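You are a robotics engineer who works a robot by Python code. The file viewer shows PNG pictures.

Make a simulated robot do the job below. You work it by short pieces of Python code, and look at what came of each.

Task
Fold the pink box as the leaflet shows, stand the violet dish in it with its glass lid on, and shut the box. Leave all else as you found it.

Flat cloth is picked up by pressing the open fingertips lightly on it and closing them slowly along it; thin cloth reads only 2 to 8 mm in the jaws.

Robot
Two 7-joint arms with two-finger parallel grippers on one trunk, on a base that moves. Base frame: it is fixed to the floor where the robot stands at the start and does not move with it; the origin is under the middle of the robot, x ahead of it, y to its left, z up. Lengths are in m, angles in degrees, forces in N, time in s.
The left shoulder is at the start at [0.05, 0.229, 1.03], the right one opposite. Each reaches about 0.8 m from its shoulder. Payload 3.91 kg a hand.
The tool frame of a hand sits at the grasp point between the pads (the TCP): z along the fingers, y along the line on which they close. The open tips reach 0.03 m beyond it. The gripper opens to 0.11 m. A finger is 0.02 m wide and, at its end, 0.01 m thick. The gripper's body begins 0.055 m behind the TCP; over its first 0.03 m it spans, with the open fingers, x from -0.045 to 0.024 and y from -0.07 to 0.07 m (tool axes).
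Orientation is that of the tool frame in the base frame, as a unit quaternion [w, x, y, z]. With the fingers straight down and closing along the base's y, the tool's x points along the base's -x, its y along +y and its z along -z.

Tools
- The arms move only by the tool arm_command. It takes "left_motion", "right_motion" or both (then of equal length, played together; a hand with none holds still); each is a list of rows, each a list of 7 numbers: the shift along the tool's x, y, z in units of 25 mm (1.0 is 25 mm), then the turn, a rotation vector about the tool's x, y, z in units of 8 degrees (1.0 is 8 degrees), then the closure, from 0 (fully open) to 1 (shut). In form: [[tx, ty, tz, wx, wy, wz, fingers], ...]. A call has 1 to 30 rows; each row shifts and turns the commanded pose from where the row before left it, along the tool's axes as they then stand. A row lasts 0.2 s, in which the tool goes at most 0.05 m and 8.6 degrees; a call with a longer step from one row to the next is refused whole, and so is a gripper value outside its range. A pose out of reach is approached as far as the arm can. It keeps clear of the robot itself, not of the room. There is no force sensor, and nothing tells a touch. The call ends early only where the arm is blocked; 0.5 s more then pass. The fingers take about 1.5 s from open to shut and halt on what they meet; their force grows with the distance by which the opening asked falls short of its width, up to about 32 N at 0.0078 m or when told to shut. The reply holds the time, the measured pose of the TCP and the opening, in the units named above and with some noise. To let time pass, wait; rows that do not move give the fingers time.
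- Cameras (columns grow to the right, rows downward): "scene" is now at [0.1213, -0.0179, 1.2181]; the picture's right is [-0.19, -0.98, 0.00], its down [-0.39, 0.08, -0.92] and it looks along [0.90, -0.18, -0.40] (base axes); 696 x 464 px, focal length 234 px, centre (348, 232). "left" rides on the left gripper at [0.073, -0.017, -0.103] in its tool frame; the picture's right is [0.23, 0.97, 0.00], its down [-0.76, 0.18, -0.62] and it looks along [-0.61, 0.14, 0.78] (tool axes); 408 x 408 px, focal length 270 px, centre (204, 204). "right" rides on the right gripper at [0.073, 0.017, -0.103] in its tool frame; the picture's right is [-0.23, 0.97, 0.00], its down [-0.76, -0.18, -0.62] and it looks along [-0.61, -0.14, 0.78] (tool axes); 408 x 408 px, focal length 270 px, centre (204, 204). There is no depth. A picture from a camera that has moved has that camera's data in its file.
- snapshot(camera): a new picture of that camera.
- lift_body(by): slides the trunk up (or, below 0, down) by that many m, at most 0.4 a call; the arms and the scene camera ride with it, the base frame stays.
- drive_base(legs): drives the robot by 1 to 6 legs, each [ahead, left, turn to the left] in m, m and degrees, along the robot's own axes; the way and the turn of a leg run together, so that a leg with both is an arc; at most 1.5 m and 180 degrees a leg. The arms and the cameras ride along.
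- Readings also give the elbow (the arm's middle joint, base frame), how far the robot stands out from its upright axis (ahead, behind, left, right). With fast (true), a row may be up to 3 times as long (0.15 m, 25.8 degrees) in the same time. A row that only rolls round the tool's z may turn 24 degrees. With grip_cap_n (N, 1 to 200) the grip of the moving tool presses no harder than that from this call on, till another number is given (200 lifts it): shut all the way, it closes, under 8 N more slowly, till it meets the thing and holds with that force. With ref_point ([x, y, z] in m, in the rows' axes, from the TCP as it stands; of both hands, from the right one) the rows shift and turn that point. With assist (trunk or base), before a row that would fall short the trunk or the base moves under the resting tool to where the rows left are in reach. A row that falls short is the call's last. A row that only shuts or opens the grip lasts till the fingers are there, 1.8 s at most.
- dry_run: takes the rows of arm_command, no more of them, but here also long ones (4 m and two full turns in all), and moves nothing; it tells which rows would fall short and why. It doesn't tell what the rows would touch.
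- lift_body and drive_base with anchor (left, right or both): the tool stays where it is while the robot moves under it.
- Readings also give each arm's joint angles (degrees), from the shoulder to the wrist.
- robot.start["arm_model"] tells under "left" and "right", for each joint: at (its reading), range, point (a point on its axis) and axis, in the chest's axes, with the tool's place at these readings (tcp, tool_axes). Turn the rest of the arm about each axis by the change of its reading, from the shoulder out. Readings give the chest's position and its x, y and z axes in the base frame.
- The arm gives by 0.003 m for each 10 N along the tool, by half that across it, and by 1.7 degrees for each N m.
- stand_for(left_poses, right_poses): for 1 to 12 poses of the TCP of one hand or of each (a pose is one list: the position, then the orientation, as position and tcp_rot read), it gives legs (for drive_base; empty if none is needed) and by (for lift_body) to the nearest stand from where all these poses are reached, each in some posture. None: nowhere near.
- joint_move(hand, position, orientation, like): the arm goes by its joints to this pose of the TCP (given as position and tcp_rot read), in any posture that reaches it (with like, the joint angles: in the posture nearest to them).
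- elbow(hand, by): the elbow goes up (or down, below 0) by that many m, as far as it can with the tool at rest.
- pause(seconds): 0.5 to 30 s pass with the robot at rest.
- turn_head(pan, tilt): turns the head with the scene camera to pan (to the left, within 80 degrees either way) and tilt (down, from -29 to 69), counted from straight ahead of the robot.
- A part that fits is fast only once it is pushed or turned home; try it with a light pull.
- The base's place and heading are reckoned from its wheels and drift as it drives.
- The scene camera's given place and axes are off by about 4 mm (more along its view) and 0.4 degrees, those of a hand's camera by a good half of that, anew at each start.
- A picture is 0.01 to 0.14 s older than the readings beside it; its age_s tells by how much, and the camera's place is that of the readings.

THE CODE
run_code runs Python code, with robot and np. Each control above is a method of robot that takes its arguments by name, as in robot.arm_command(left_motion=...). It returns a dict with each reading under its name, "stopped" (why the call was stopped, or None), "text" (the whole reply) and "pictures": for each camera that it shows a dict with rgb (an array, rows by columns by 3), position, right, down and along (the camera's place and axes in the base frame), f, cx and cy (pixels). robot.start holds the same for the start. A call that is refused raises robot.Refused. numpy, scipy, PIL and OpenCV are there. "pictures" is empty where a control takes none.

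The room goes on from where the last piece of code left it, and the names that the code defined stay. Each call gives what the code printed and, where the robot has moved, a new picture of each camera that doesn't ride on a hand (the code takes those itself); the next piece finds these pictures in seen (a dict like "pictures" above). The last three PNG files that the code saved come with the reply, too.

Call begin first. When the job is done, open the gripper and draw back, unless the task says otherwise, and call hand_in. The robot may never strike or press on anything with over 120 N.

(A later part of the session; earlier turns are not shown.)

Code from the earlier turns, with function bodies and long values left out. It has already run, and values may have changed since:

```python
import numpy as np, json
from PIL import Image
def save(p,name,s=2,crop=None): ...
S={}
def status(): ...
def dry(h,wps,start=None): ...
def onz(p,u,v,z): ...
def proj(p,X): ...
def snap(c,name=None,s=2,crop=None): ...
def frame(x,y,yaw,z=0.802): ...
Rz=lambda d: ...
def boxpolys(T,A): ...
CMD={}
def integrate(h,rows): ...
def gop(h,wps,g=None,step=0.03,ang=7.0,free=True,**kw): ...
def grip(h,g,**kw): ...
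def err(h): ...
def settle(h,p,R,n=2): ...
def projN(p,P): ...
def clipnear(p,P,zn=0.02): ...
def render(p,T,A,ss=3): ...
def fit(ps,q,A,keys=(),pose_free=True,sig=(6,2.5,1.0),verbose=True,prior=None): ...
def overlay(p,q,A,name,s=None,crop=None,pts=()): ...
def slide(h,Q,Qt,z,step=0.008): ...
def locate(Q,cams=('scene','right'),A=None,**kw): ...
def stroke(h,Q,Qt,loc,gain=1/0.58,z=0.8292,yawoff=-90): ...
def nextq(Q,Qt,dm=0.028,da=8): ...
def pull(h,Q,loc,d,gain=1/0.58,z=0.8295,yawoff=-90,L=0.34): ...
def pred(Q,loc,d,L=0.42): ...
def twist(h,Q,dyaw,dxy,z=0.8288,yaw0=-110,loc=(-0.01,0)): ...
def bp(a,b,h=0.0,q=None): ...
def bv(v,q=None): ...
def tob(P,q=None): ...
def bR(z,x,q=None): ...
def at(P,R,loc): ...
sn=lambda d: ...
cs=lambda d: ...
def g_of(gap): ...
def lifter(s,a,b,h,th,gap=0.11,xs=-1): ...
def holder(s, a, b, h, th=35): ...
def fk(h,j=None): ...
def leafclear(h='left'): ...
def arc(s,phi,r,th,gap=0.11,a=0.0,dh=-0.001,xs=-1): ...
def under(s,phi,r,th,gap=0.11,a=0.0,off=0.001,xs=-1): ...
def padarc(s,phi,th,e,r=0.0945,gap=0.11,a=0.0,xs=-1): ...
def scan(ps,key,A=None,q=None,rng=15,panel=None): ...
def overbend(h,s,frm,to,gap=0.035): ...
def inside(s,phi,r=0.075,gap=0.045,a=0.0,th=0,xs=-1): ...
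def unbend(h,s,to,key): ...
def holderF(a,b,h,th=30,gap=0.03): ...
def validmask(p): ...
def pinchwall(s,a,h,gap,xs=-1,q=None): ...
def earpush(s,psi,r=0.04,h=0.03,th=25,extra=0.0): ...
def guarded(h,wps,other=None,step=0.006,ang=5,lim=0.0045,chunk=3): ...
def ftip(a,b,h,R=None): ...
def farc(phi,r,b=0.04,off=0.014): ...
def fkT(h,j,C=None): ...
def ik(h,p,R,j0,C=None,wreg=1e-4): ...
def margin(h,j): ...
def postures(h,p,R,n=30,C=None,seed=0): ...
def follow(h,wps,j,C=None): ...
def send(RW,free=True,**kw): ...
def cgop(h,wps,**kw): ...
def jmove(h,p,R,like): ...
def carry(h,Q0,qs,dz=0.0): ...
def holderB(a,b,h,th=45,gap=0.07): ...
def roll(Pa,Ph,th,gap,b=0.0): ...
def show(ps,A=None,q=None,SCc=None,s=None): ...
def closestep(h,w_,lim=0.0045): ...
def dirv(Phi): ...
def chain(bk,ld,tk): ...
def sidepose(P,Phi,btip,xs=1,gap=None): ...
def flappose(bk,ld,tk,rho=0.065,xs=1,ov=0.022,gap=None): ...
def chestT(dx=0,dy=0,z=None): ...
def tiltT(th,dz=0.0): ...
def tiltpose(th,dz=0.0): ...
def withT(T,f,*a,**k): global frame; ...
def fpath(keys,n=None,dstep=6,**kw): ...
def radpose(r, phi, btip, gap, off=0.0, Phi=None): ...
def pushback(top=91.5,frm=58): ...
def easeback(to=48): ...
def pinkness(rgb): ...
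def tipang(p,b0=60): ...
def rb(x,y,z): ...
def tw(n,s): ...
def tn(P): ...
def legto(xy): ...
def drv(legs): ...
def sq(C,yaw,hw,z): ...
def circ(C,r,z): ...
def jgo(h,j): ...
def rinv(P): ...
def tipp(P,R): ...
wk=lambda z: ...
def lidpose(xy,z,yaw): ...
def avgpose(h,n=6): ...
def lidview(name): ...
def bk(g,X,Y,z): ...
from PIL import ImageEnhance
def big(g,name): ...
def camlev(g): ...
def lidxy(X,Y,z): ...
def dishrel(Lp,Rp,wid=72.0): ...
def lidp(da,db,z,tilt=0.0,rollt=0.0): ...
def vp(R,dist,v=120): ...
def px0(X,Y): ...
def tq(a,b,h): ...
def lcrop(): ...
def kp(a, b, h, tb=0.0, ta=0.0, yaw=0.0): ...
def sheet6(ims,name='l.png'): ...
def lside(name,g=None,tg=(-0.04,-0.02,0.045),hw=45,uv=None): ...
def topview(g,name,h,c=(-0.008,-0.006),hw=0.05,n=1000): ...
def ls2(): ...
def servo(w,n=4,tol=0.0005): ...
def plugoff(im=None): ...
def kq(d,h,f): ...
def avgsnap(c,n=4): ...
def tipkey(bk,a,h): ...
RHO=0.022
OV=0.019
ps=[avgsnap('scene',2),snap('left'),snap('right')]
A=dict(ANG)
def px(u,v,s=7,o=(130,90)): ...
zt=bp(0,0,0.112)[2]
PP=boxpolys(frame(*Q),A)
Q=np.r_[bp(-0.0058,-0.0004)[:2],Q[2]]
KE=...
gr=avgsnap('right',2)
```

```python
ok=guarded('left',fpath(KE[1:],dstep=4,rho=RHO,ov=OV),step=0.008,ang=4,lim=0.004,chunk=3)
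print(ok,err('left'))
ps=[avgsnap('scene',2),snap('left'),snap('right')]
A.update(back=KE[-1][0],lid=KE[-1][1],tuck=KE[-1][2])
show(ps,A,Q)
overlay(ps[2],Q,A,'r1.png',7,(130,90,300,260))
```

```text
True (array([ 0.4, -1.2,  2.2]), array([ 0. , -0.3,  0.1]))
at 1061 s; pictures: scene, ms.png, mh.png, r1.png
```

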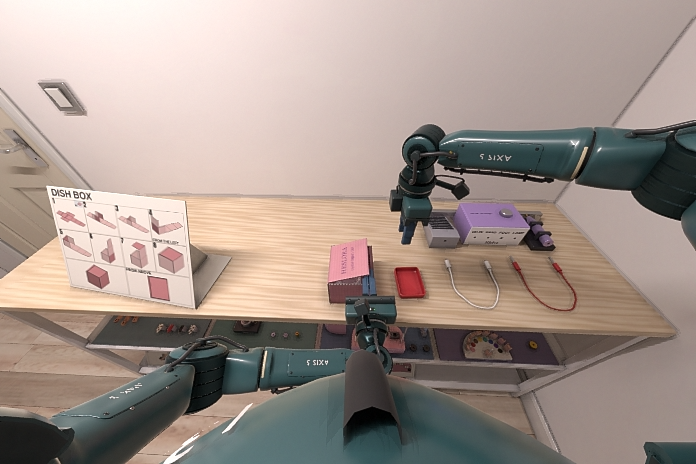

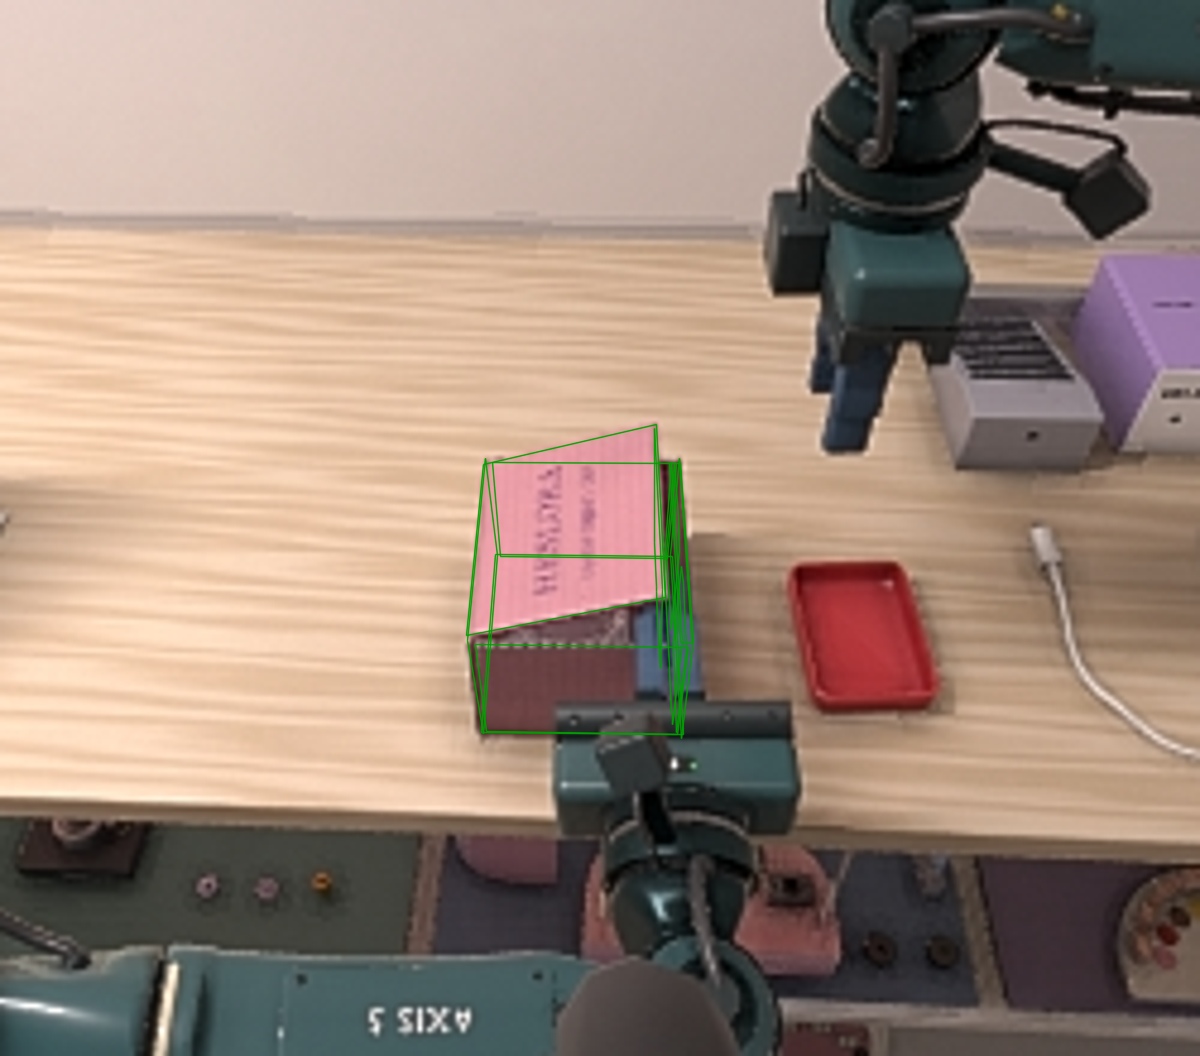

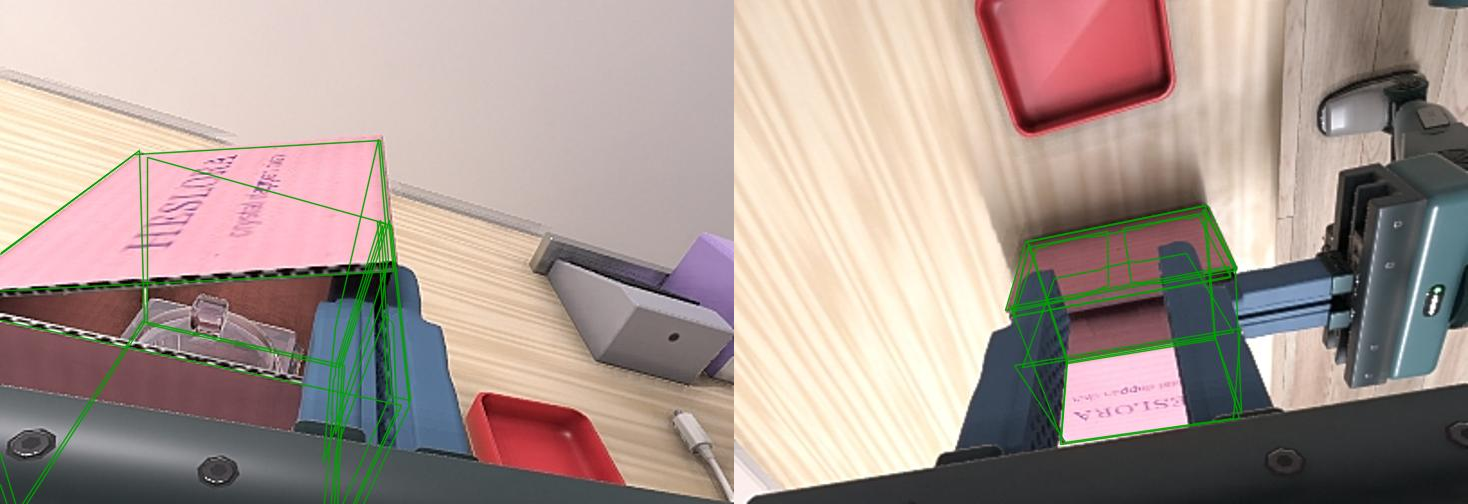

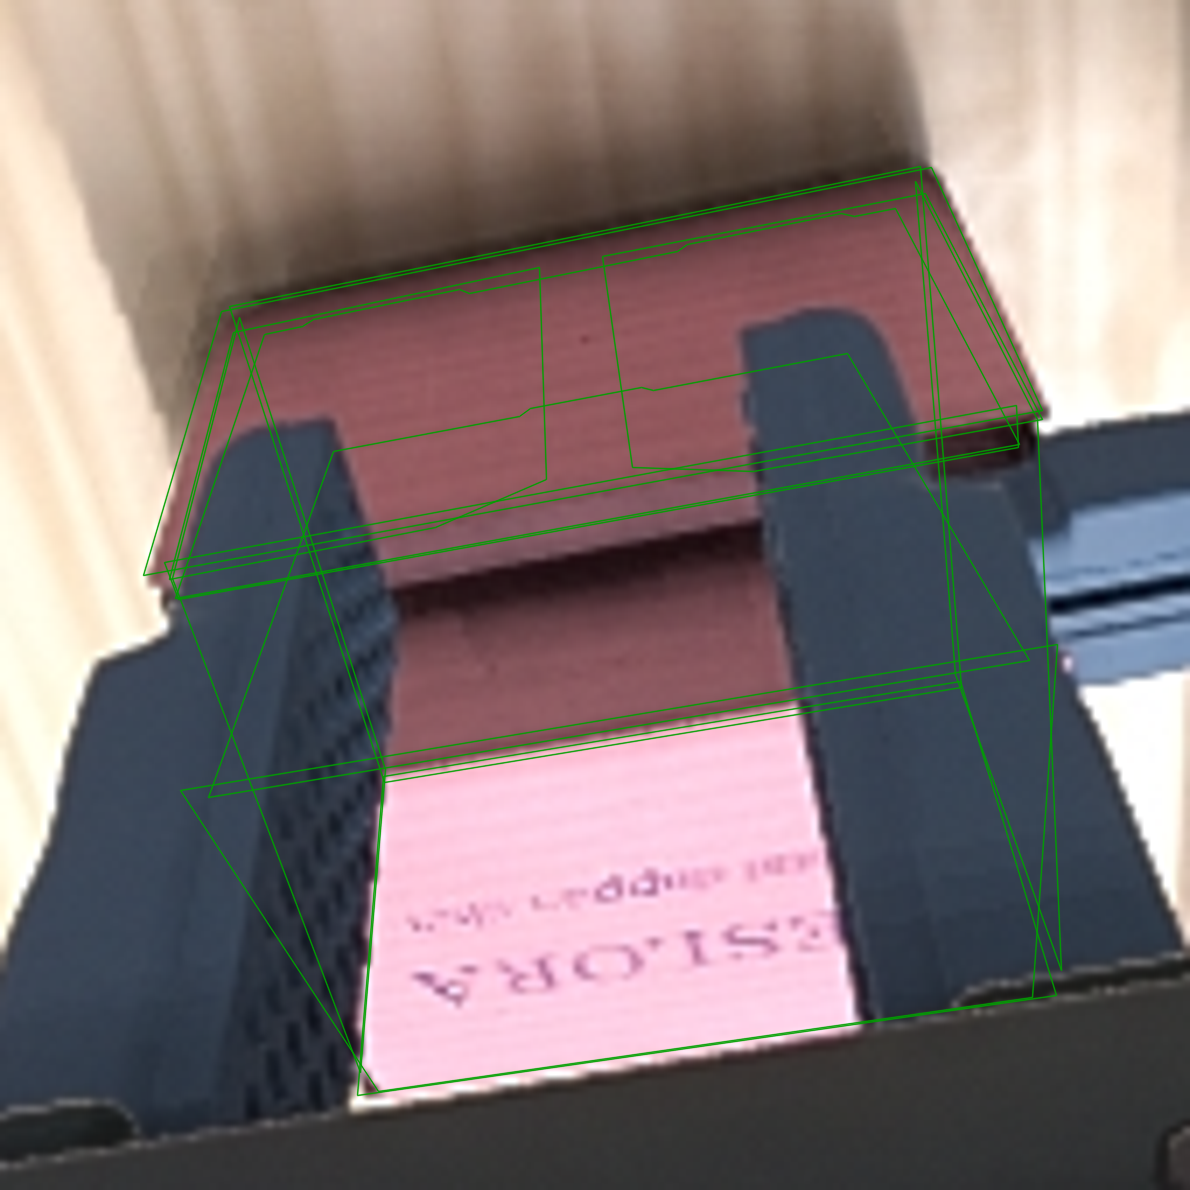

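```python
w=tq(0.024,0.003,0.165); w1=tq(0.024,0.003,0.1325)
cgop('right',[(w[0]+[0,0,0.02],w[1],1.0),w],step=0.02)
guarded('right',[w1],step=0.008)
print(err('right'),S['right_finger_gap'])
la=snap('left')
grip('left',g_of(0.014))
lb=snap('left')
p,R=CMD['left']
gop('left',[(p+bv((0,-0.015,0.002)),R),(p+bv((0,-0.05,0.004)),R)],step=0.008,free=False)
lc=snap('left')
Image.fromarray(np.hstack([x['rgb'][:280] for x in(la,lb,lc)])).resize((1836,420),Image.LANCZOS).save('l.png')
ps=[avgsnap('scene',2),lc]
q,A2=fit(ps,Q,A,keys=('back','lid'),pose_free=False)
show(ps,A2,Q)
```

```text
(array([-0.3, -0.5, -0.4]), array([-0.2,  0.1, -0. ])) 0.0001
fit [  0.7746  -0.4011 -81.9   ] {'back': 87.9, 'lid': 72.1}
at 1067 s; pictures: scene, l.png, ms.png, mh.png
```

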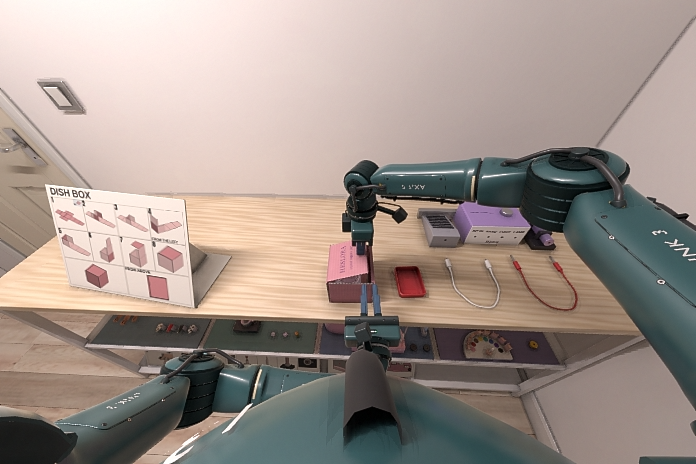

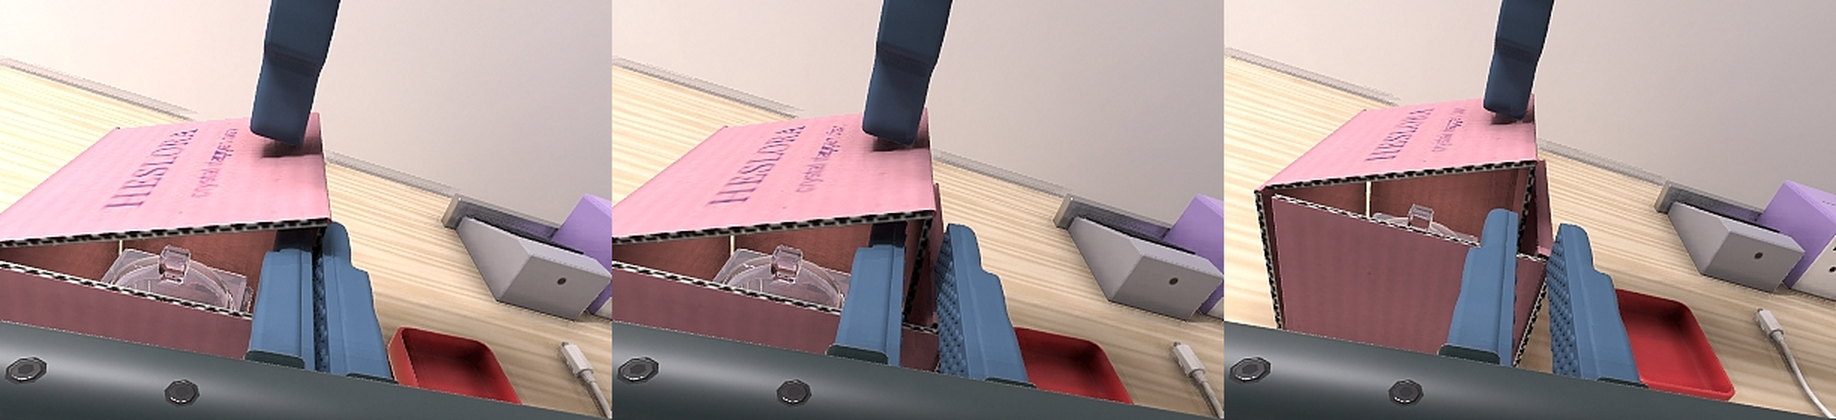

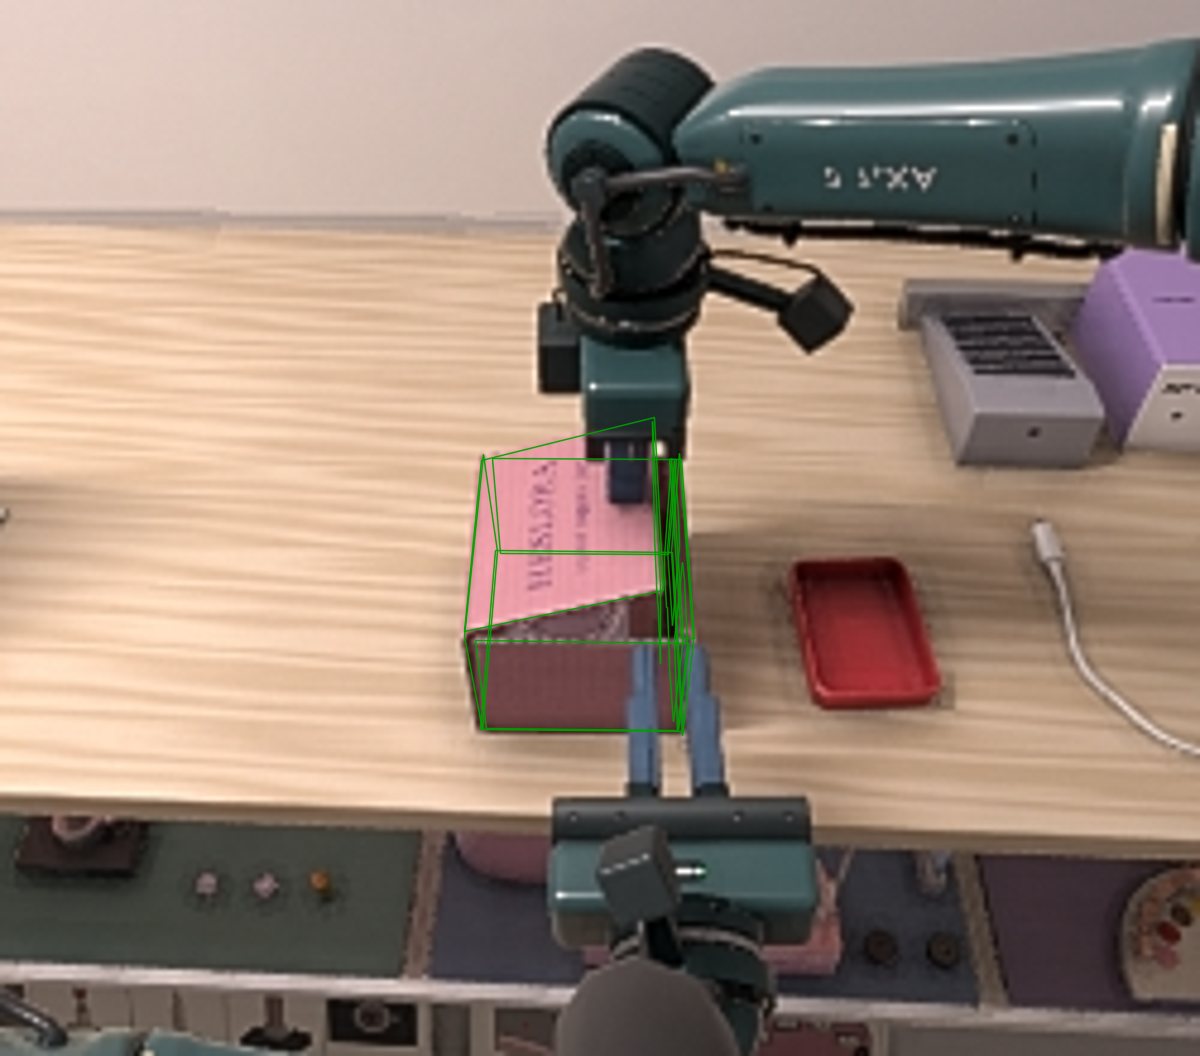

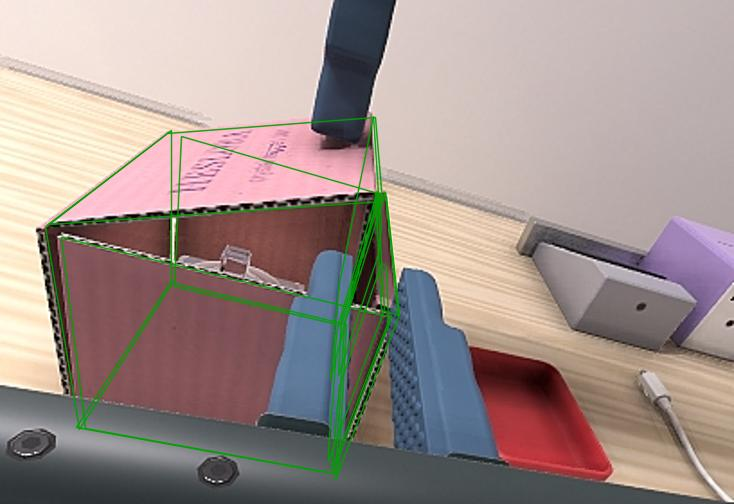

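```python
def zoom(g,box,s,name): 
    im=Image.fromarray(g['rgb']).crop(box); im=im.resize((im.width*s,im.height*s),Image.LANCZOS); ImageEnhance.Contrast(im).enhance(1.3).save(name)
zoom(lb,(50,140,190,230),9,'l.png')
zoom(ps[0],(320,235,385,310),12,'s.png')
# where is the knob top?
for g in (la,lb,lc):
    print(np.round(proj(g,bp(-0.0072,-0.013,0.073)),1))
def tv(g,name):
    topview(g,name,0.049,c=(-0.0072,-0.013),hw=0.05)
tv(lb,'top.png')
```

```text
[118.1 172.2]
[118.1 172.1]
[133.1 142.8]
at 1067 s; pictures: l.png, s.png, top.png
```

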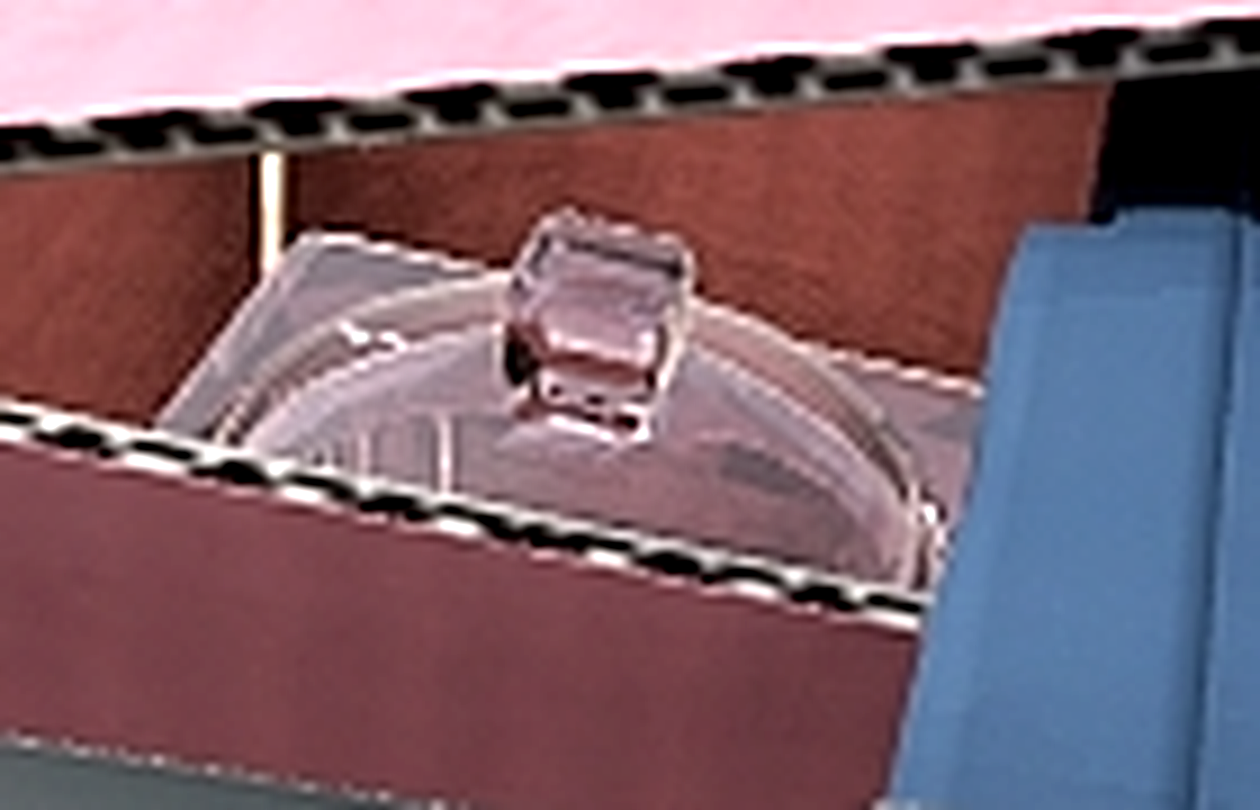

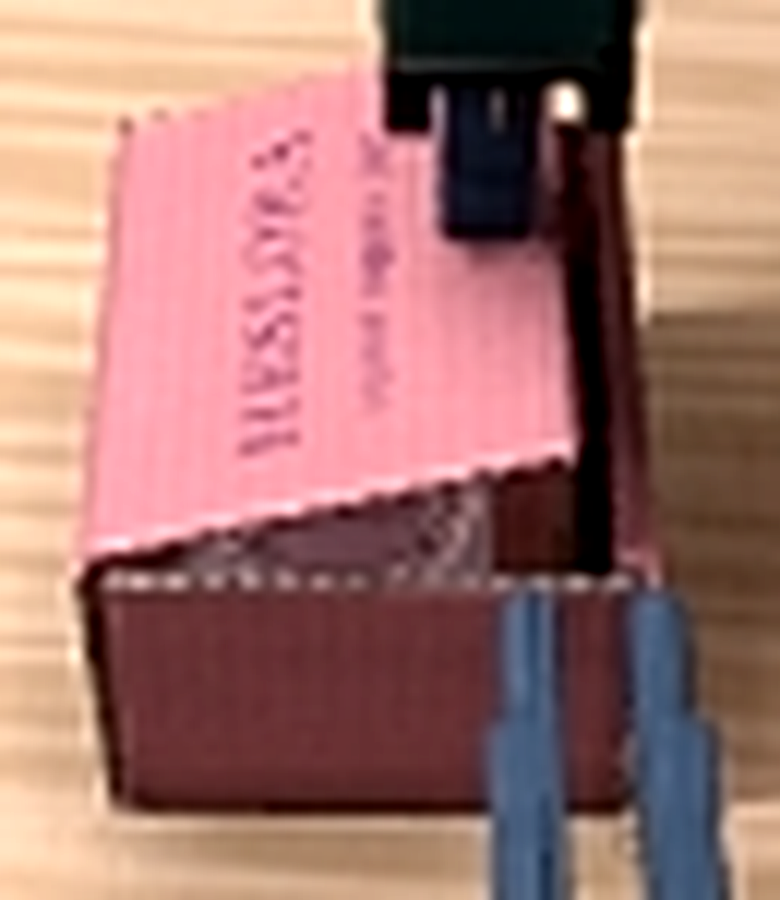

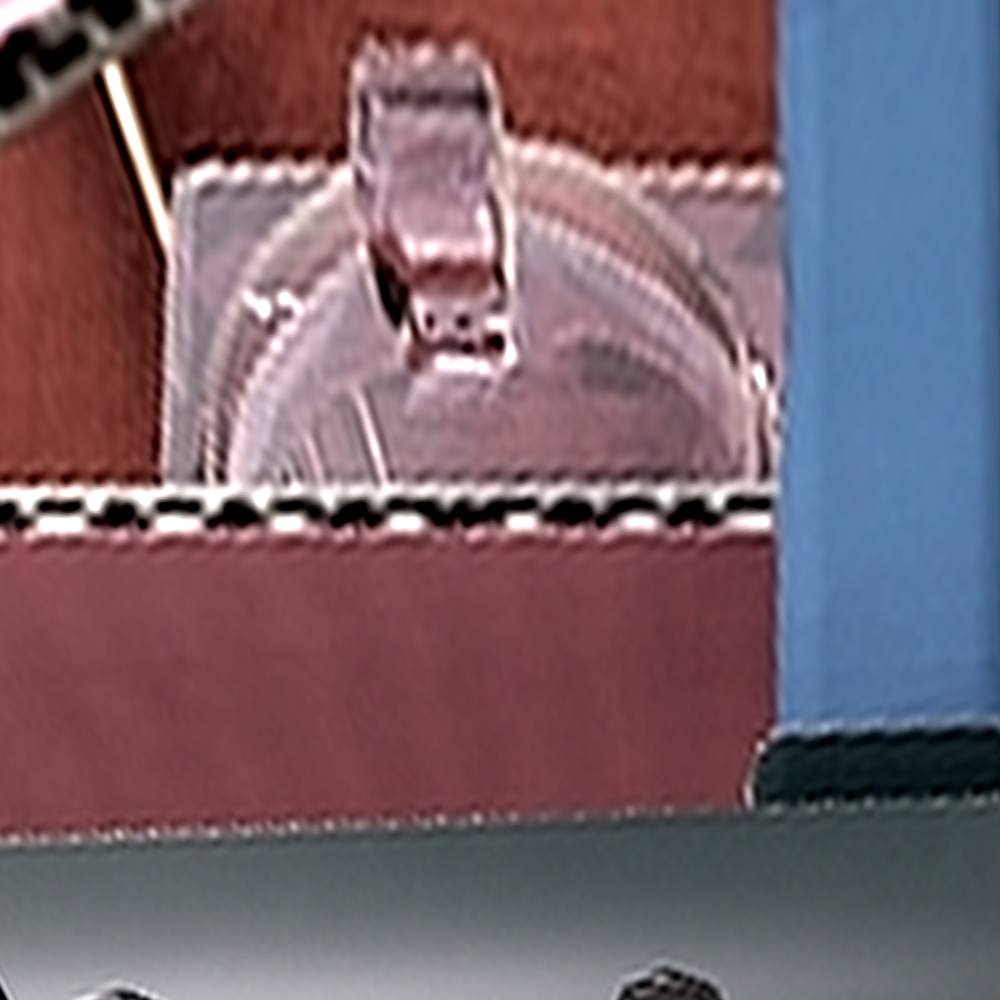

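```python
w=sidepose(np.array([0.02,0.095]),270,-0.125,-1,0.10)
p,R=CMD['left']
cgop('left',[(p+bv((0,-0.025,0)),R),w],step=0.015)
def lidpt(bk,ld,s=0.104,t=0.002):
    p1=chain(bk,ld,0)[0]; P=p1+s*dirv(bk+ld)+t*dirv(bk+ld-90); return P
wp=[]
for bk,ld in [(87.5,74),(88.5,77),(89.5,80),(90,83)]:
    P=lidpt(bk,ld); print(np.round(P,4)); wp.append(tq(P[0]-0.010,0.003,P[1]))
la=snap('left')
print(guarded('right',wp,step=0.003,lim=0.004),err('right'))
lb=snap('left')
Image.fromarray(np.hstack([x['rgb'][:280] for x in(la,lb)])).resize((1632,560),Image.LANCZOS).save('l.png')
A.update(back=90,lid=83,tuck=97)
overlay(lb,Q,A,'l2.png',4,(50,30,350,250))
```

```text
[0.0343 0.1298]
[0.0382 0.1229]
[0.0416 0.1159]
[0.0435 0.1097]
True (array([ 0.5,  0.9, -0.9]), array([-0.2,  0.1, -0. ]))
at 1072 s; pictures: scene, l.png, l2.png
```

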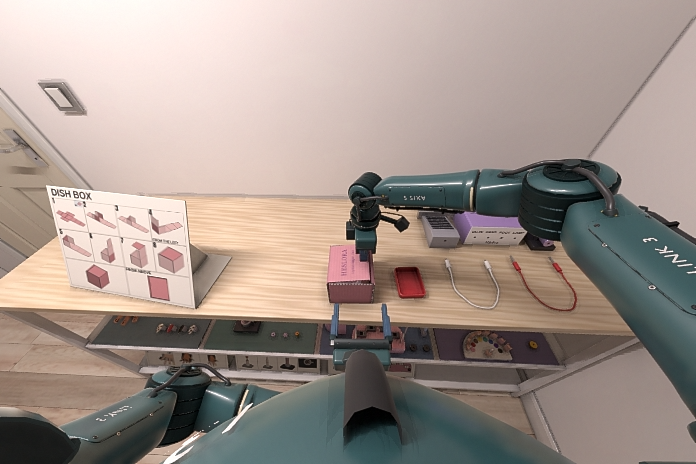

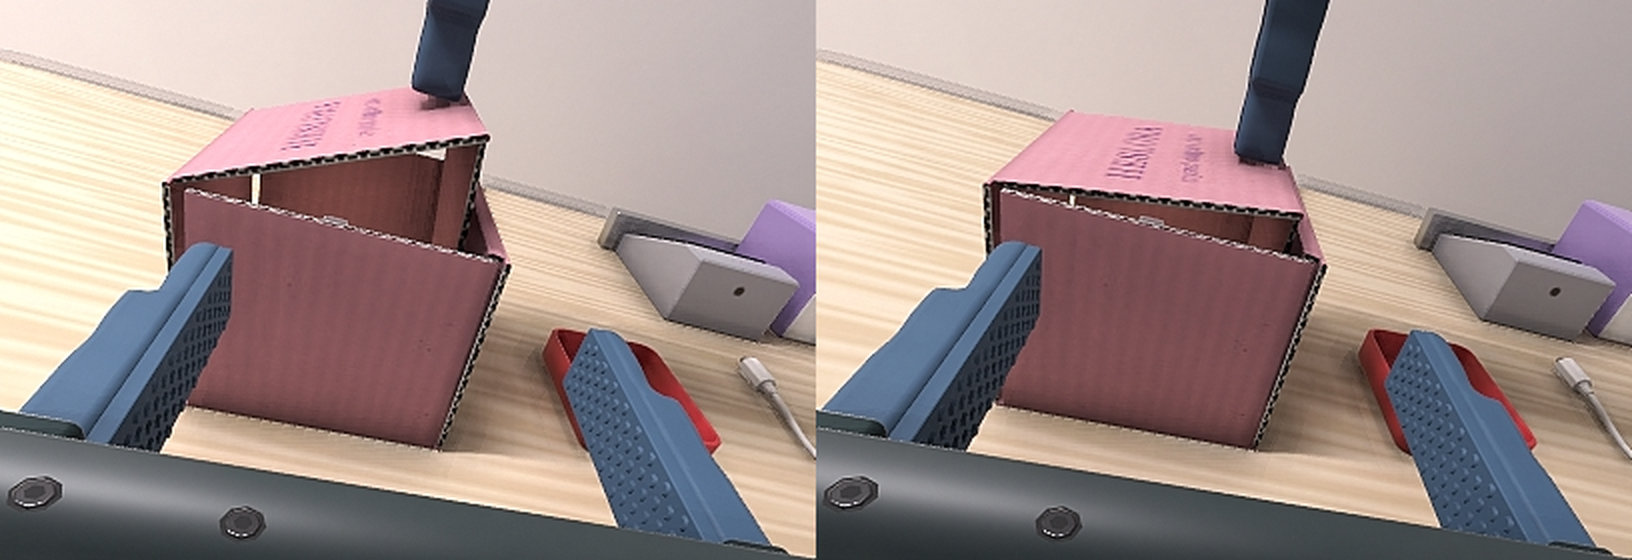

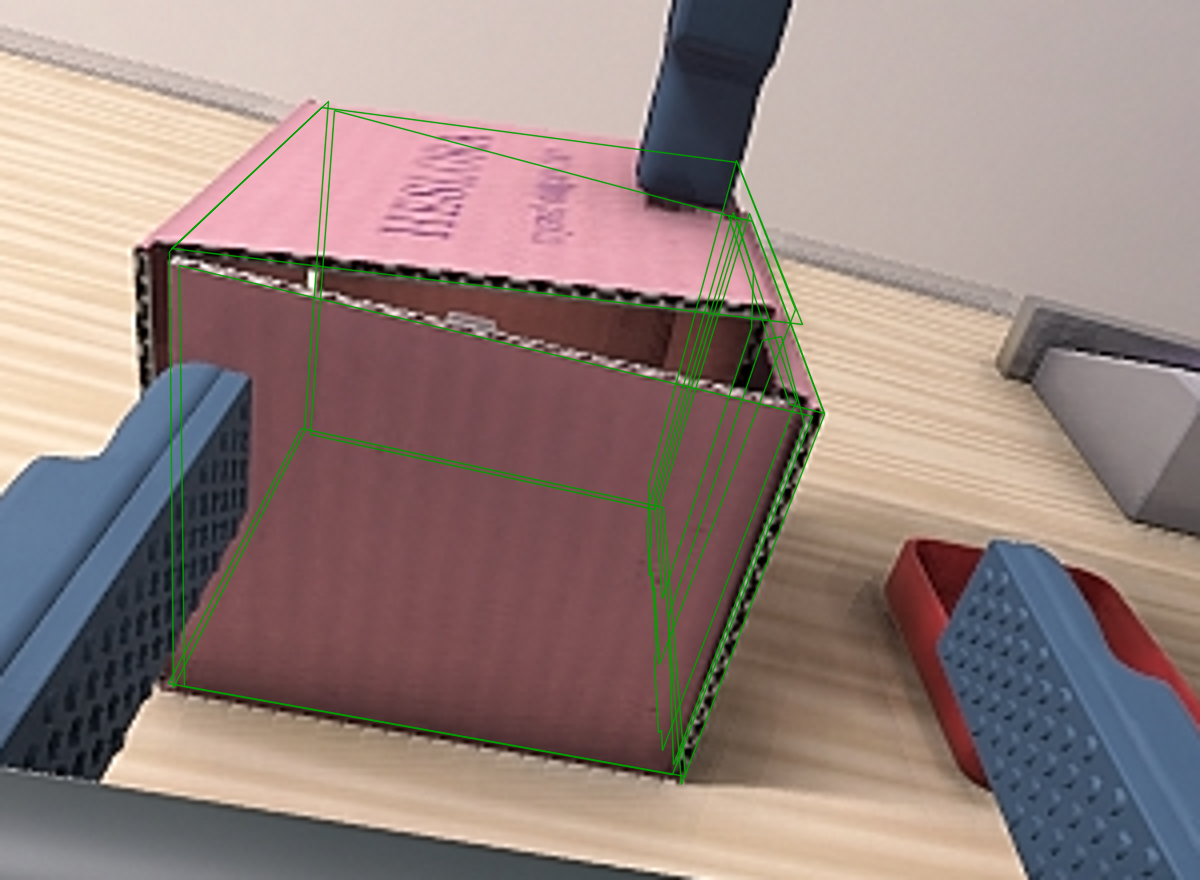

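```python
RL=Rz(-15)@sidepose(np.array([0,0]),270,0,-1)[1]
def lp(a,b,h): return at(bp(a,b,h),RL,(0,0,0.03))
w0=lp(-0.10,-0.10,0.085); w0=(w0[0],w0[1],1.0)
w1=lp(-0.088,-0.015,0.08); w2=lp(-0.078,-0.015,0.08)
print(dry('left',[w0,w1,w2]))
cgop('left',[w0,w1],step=0.015); cgop('left',[w2],step=0.005,free=False)
status()
lb=snap('left'); save(lb,'l.png',3,(0,0,408,300))
s=avgsnap('scene',2); zoom(s,(305,225,395,325),10,'s.png')
```

```text
every row is in reach
left [ 0.7186 -0.3214  0.8823] z [ 0.993 -0.119 -0.   ] y [-0.119 -0.993  0.   ] gap 0.0 j [42.0, 33.4, -102.0, 93.1, -63.5, -66.6, -56.7]
right [ 0.7828 -0.433   0.9408] z [-0.001 -0.004 -1.   ] y [-0.988 -0.152  0.002] gap 0.0001 j [86.9, 9.9, -108.5, 69.2, -86.0, 71.4, 149.1]
base [0.2669, -0.4808, 9.0] chest [0.2643, -0.4821, 1.2499] t 1076.2
at 1076 s; pictures: scene, l.png, s.png
```

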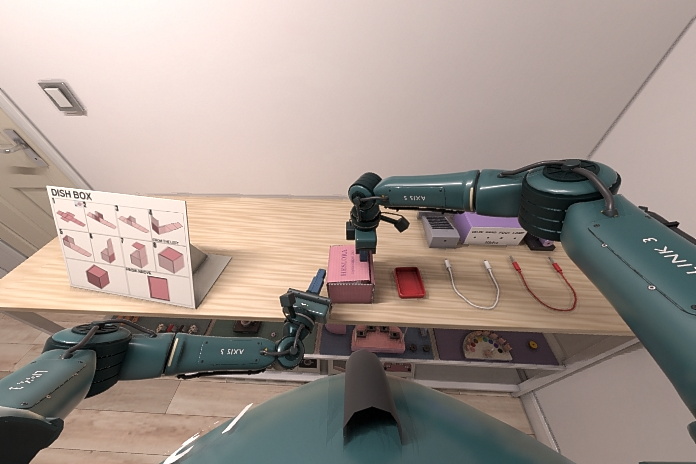

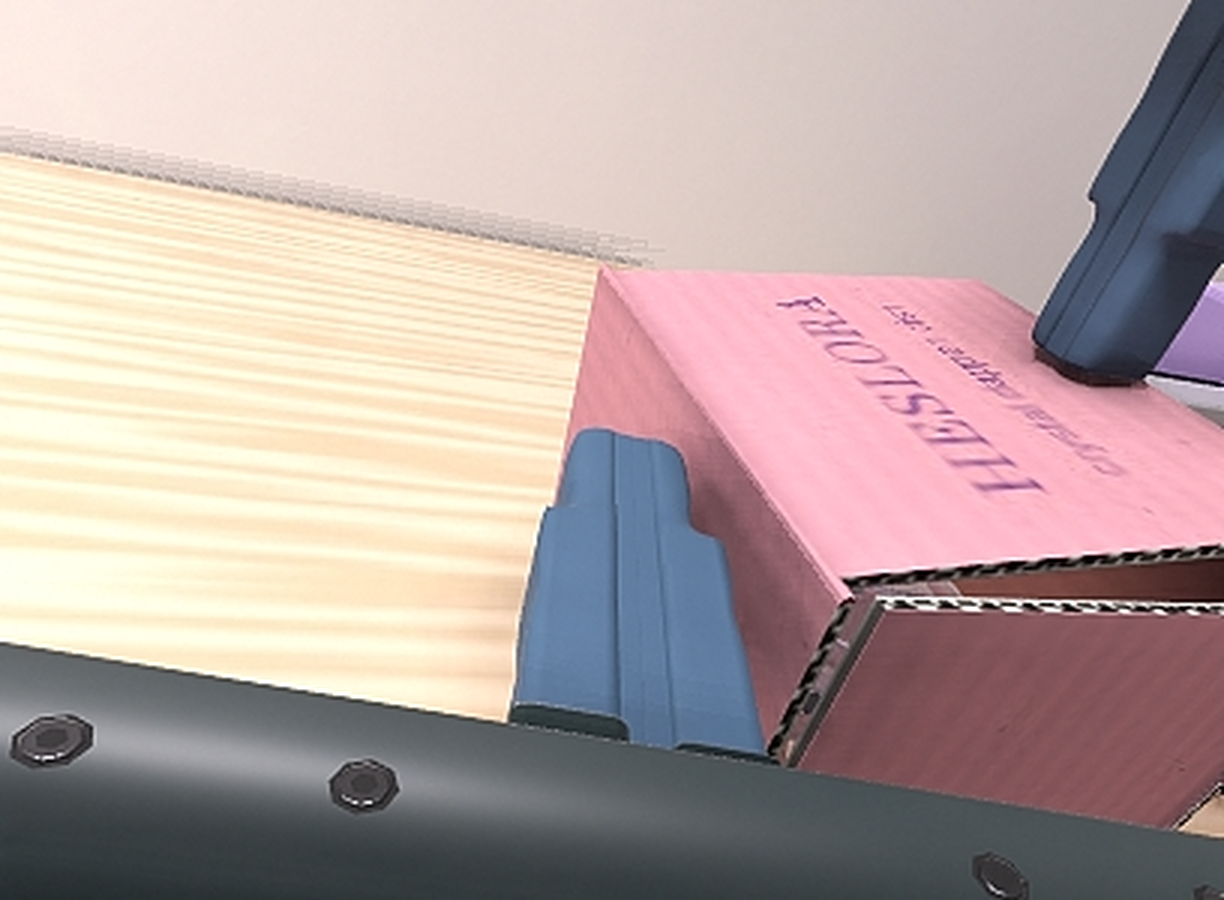

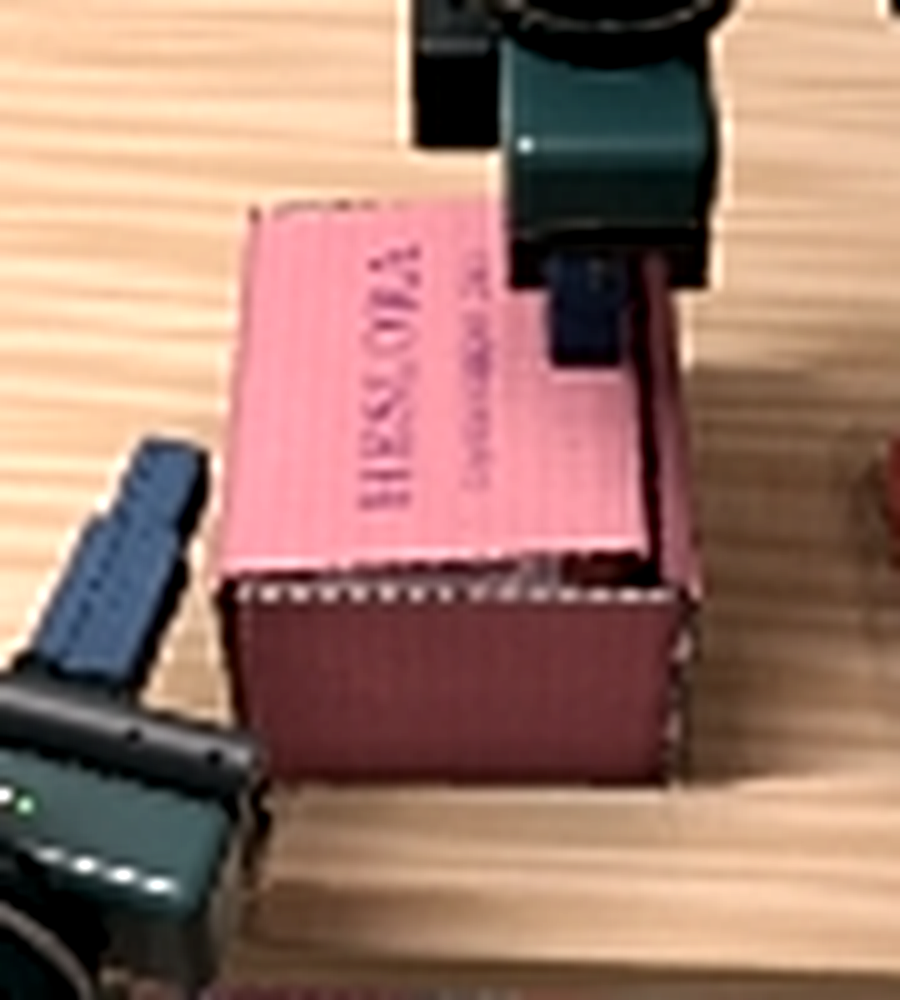

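```python
ims=[lb]
for a in (-0.074,-0.0718):
    gop('left',[lp(a,-0.015,0.08)],step=0.002,free=False); g=snap('left'); ims.append(g); print(err('left'))
Image.fromarray(np.hstack([x['rgb'][120:270,190:408] for x in ims])).resize((1962,450),Image.LANCZOS).save('l.png')
s=avgsnap('scene',2); zoom(s,(305,225,395,325),10,'s.png')
```

```text
(array([ 0.2,  0.9, -0.4]), array([ 0.1, -0.1,  0. ]))
(array([-0.2,  0.7, -0.8]), array([ 0. , -0. , -0.1]))
at 1078 s; pictures: scene, l.png, s.png
```

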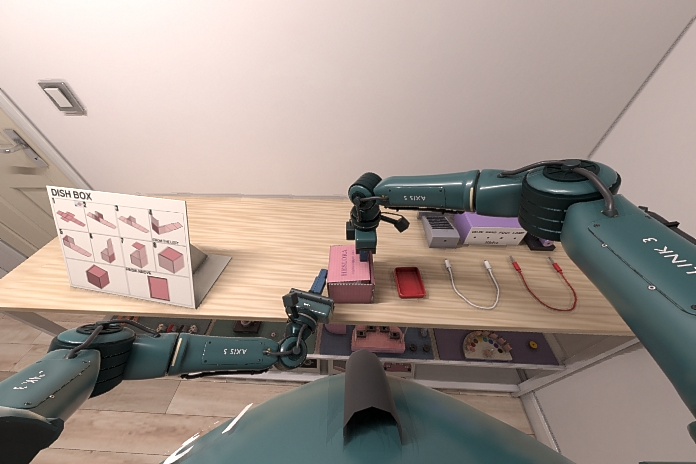

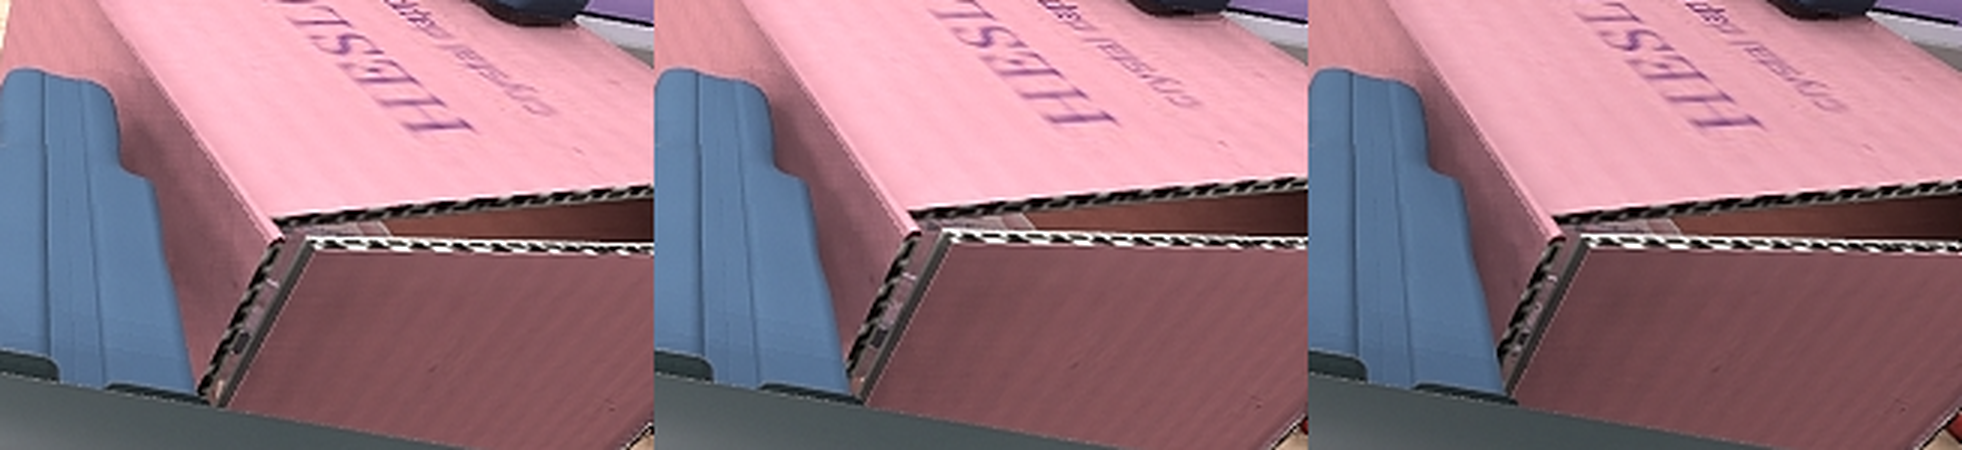

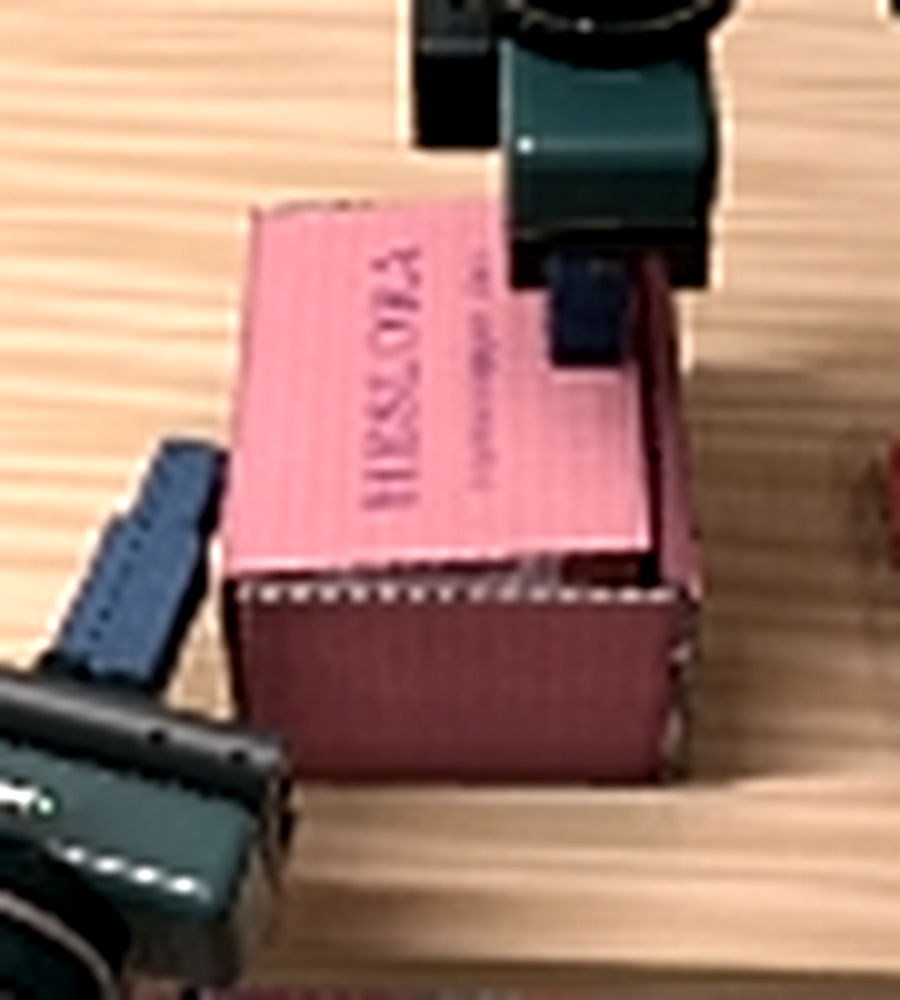

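```python
gop('left',[lp(-0.0698,-0.015,0.08)],step=0.002,free=False); g1=snap('left'); print(err('left'))
print(guarded('right',[tq(0.035,0.003,0.105),tq(0.0355,0.003,0.101)],step=0.002,lim=0.003),err('right'))
g2=snap('left')
Image.fromarray(np.hstack([x['rgb'][100:270,190:408] for x in (g1,g2)])).resize((1744,680),Image.LANCZOS).save('l.png')
s=avgsnap('scene',2); zoom(s,(305,225,395,325),10,'s.png')
gr=snap('right'); save(gr,'r.png',3,(0,0,408,300))
```

```text
(array([-1.2,  1.3,  1.8]), array([ 0.1, -0. , -0.2]))
True (array([ 0.4,  1.3, -0.7]), array([-0.2,  0.1, -0. ]))
at 1080 s; pictures: scene, l.png, s.png, r.png
```

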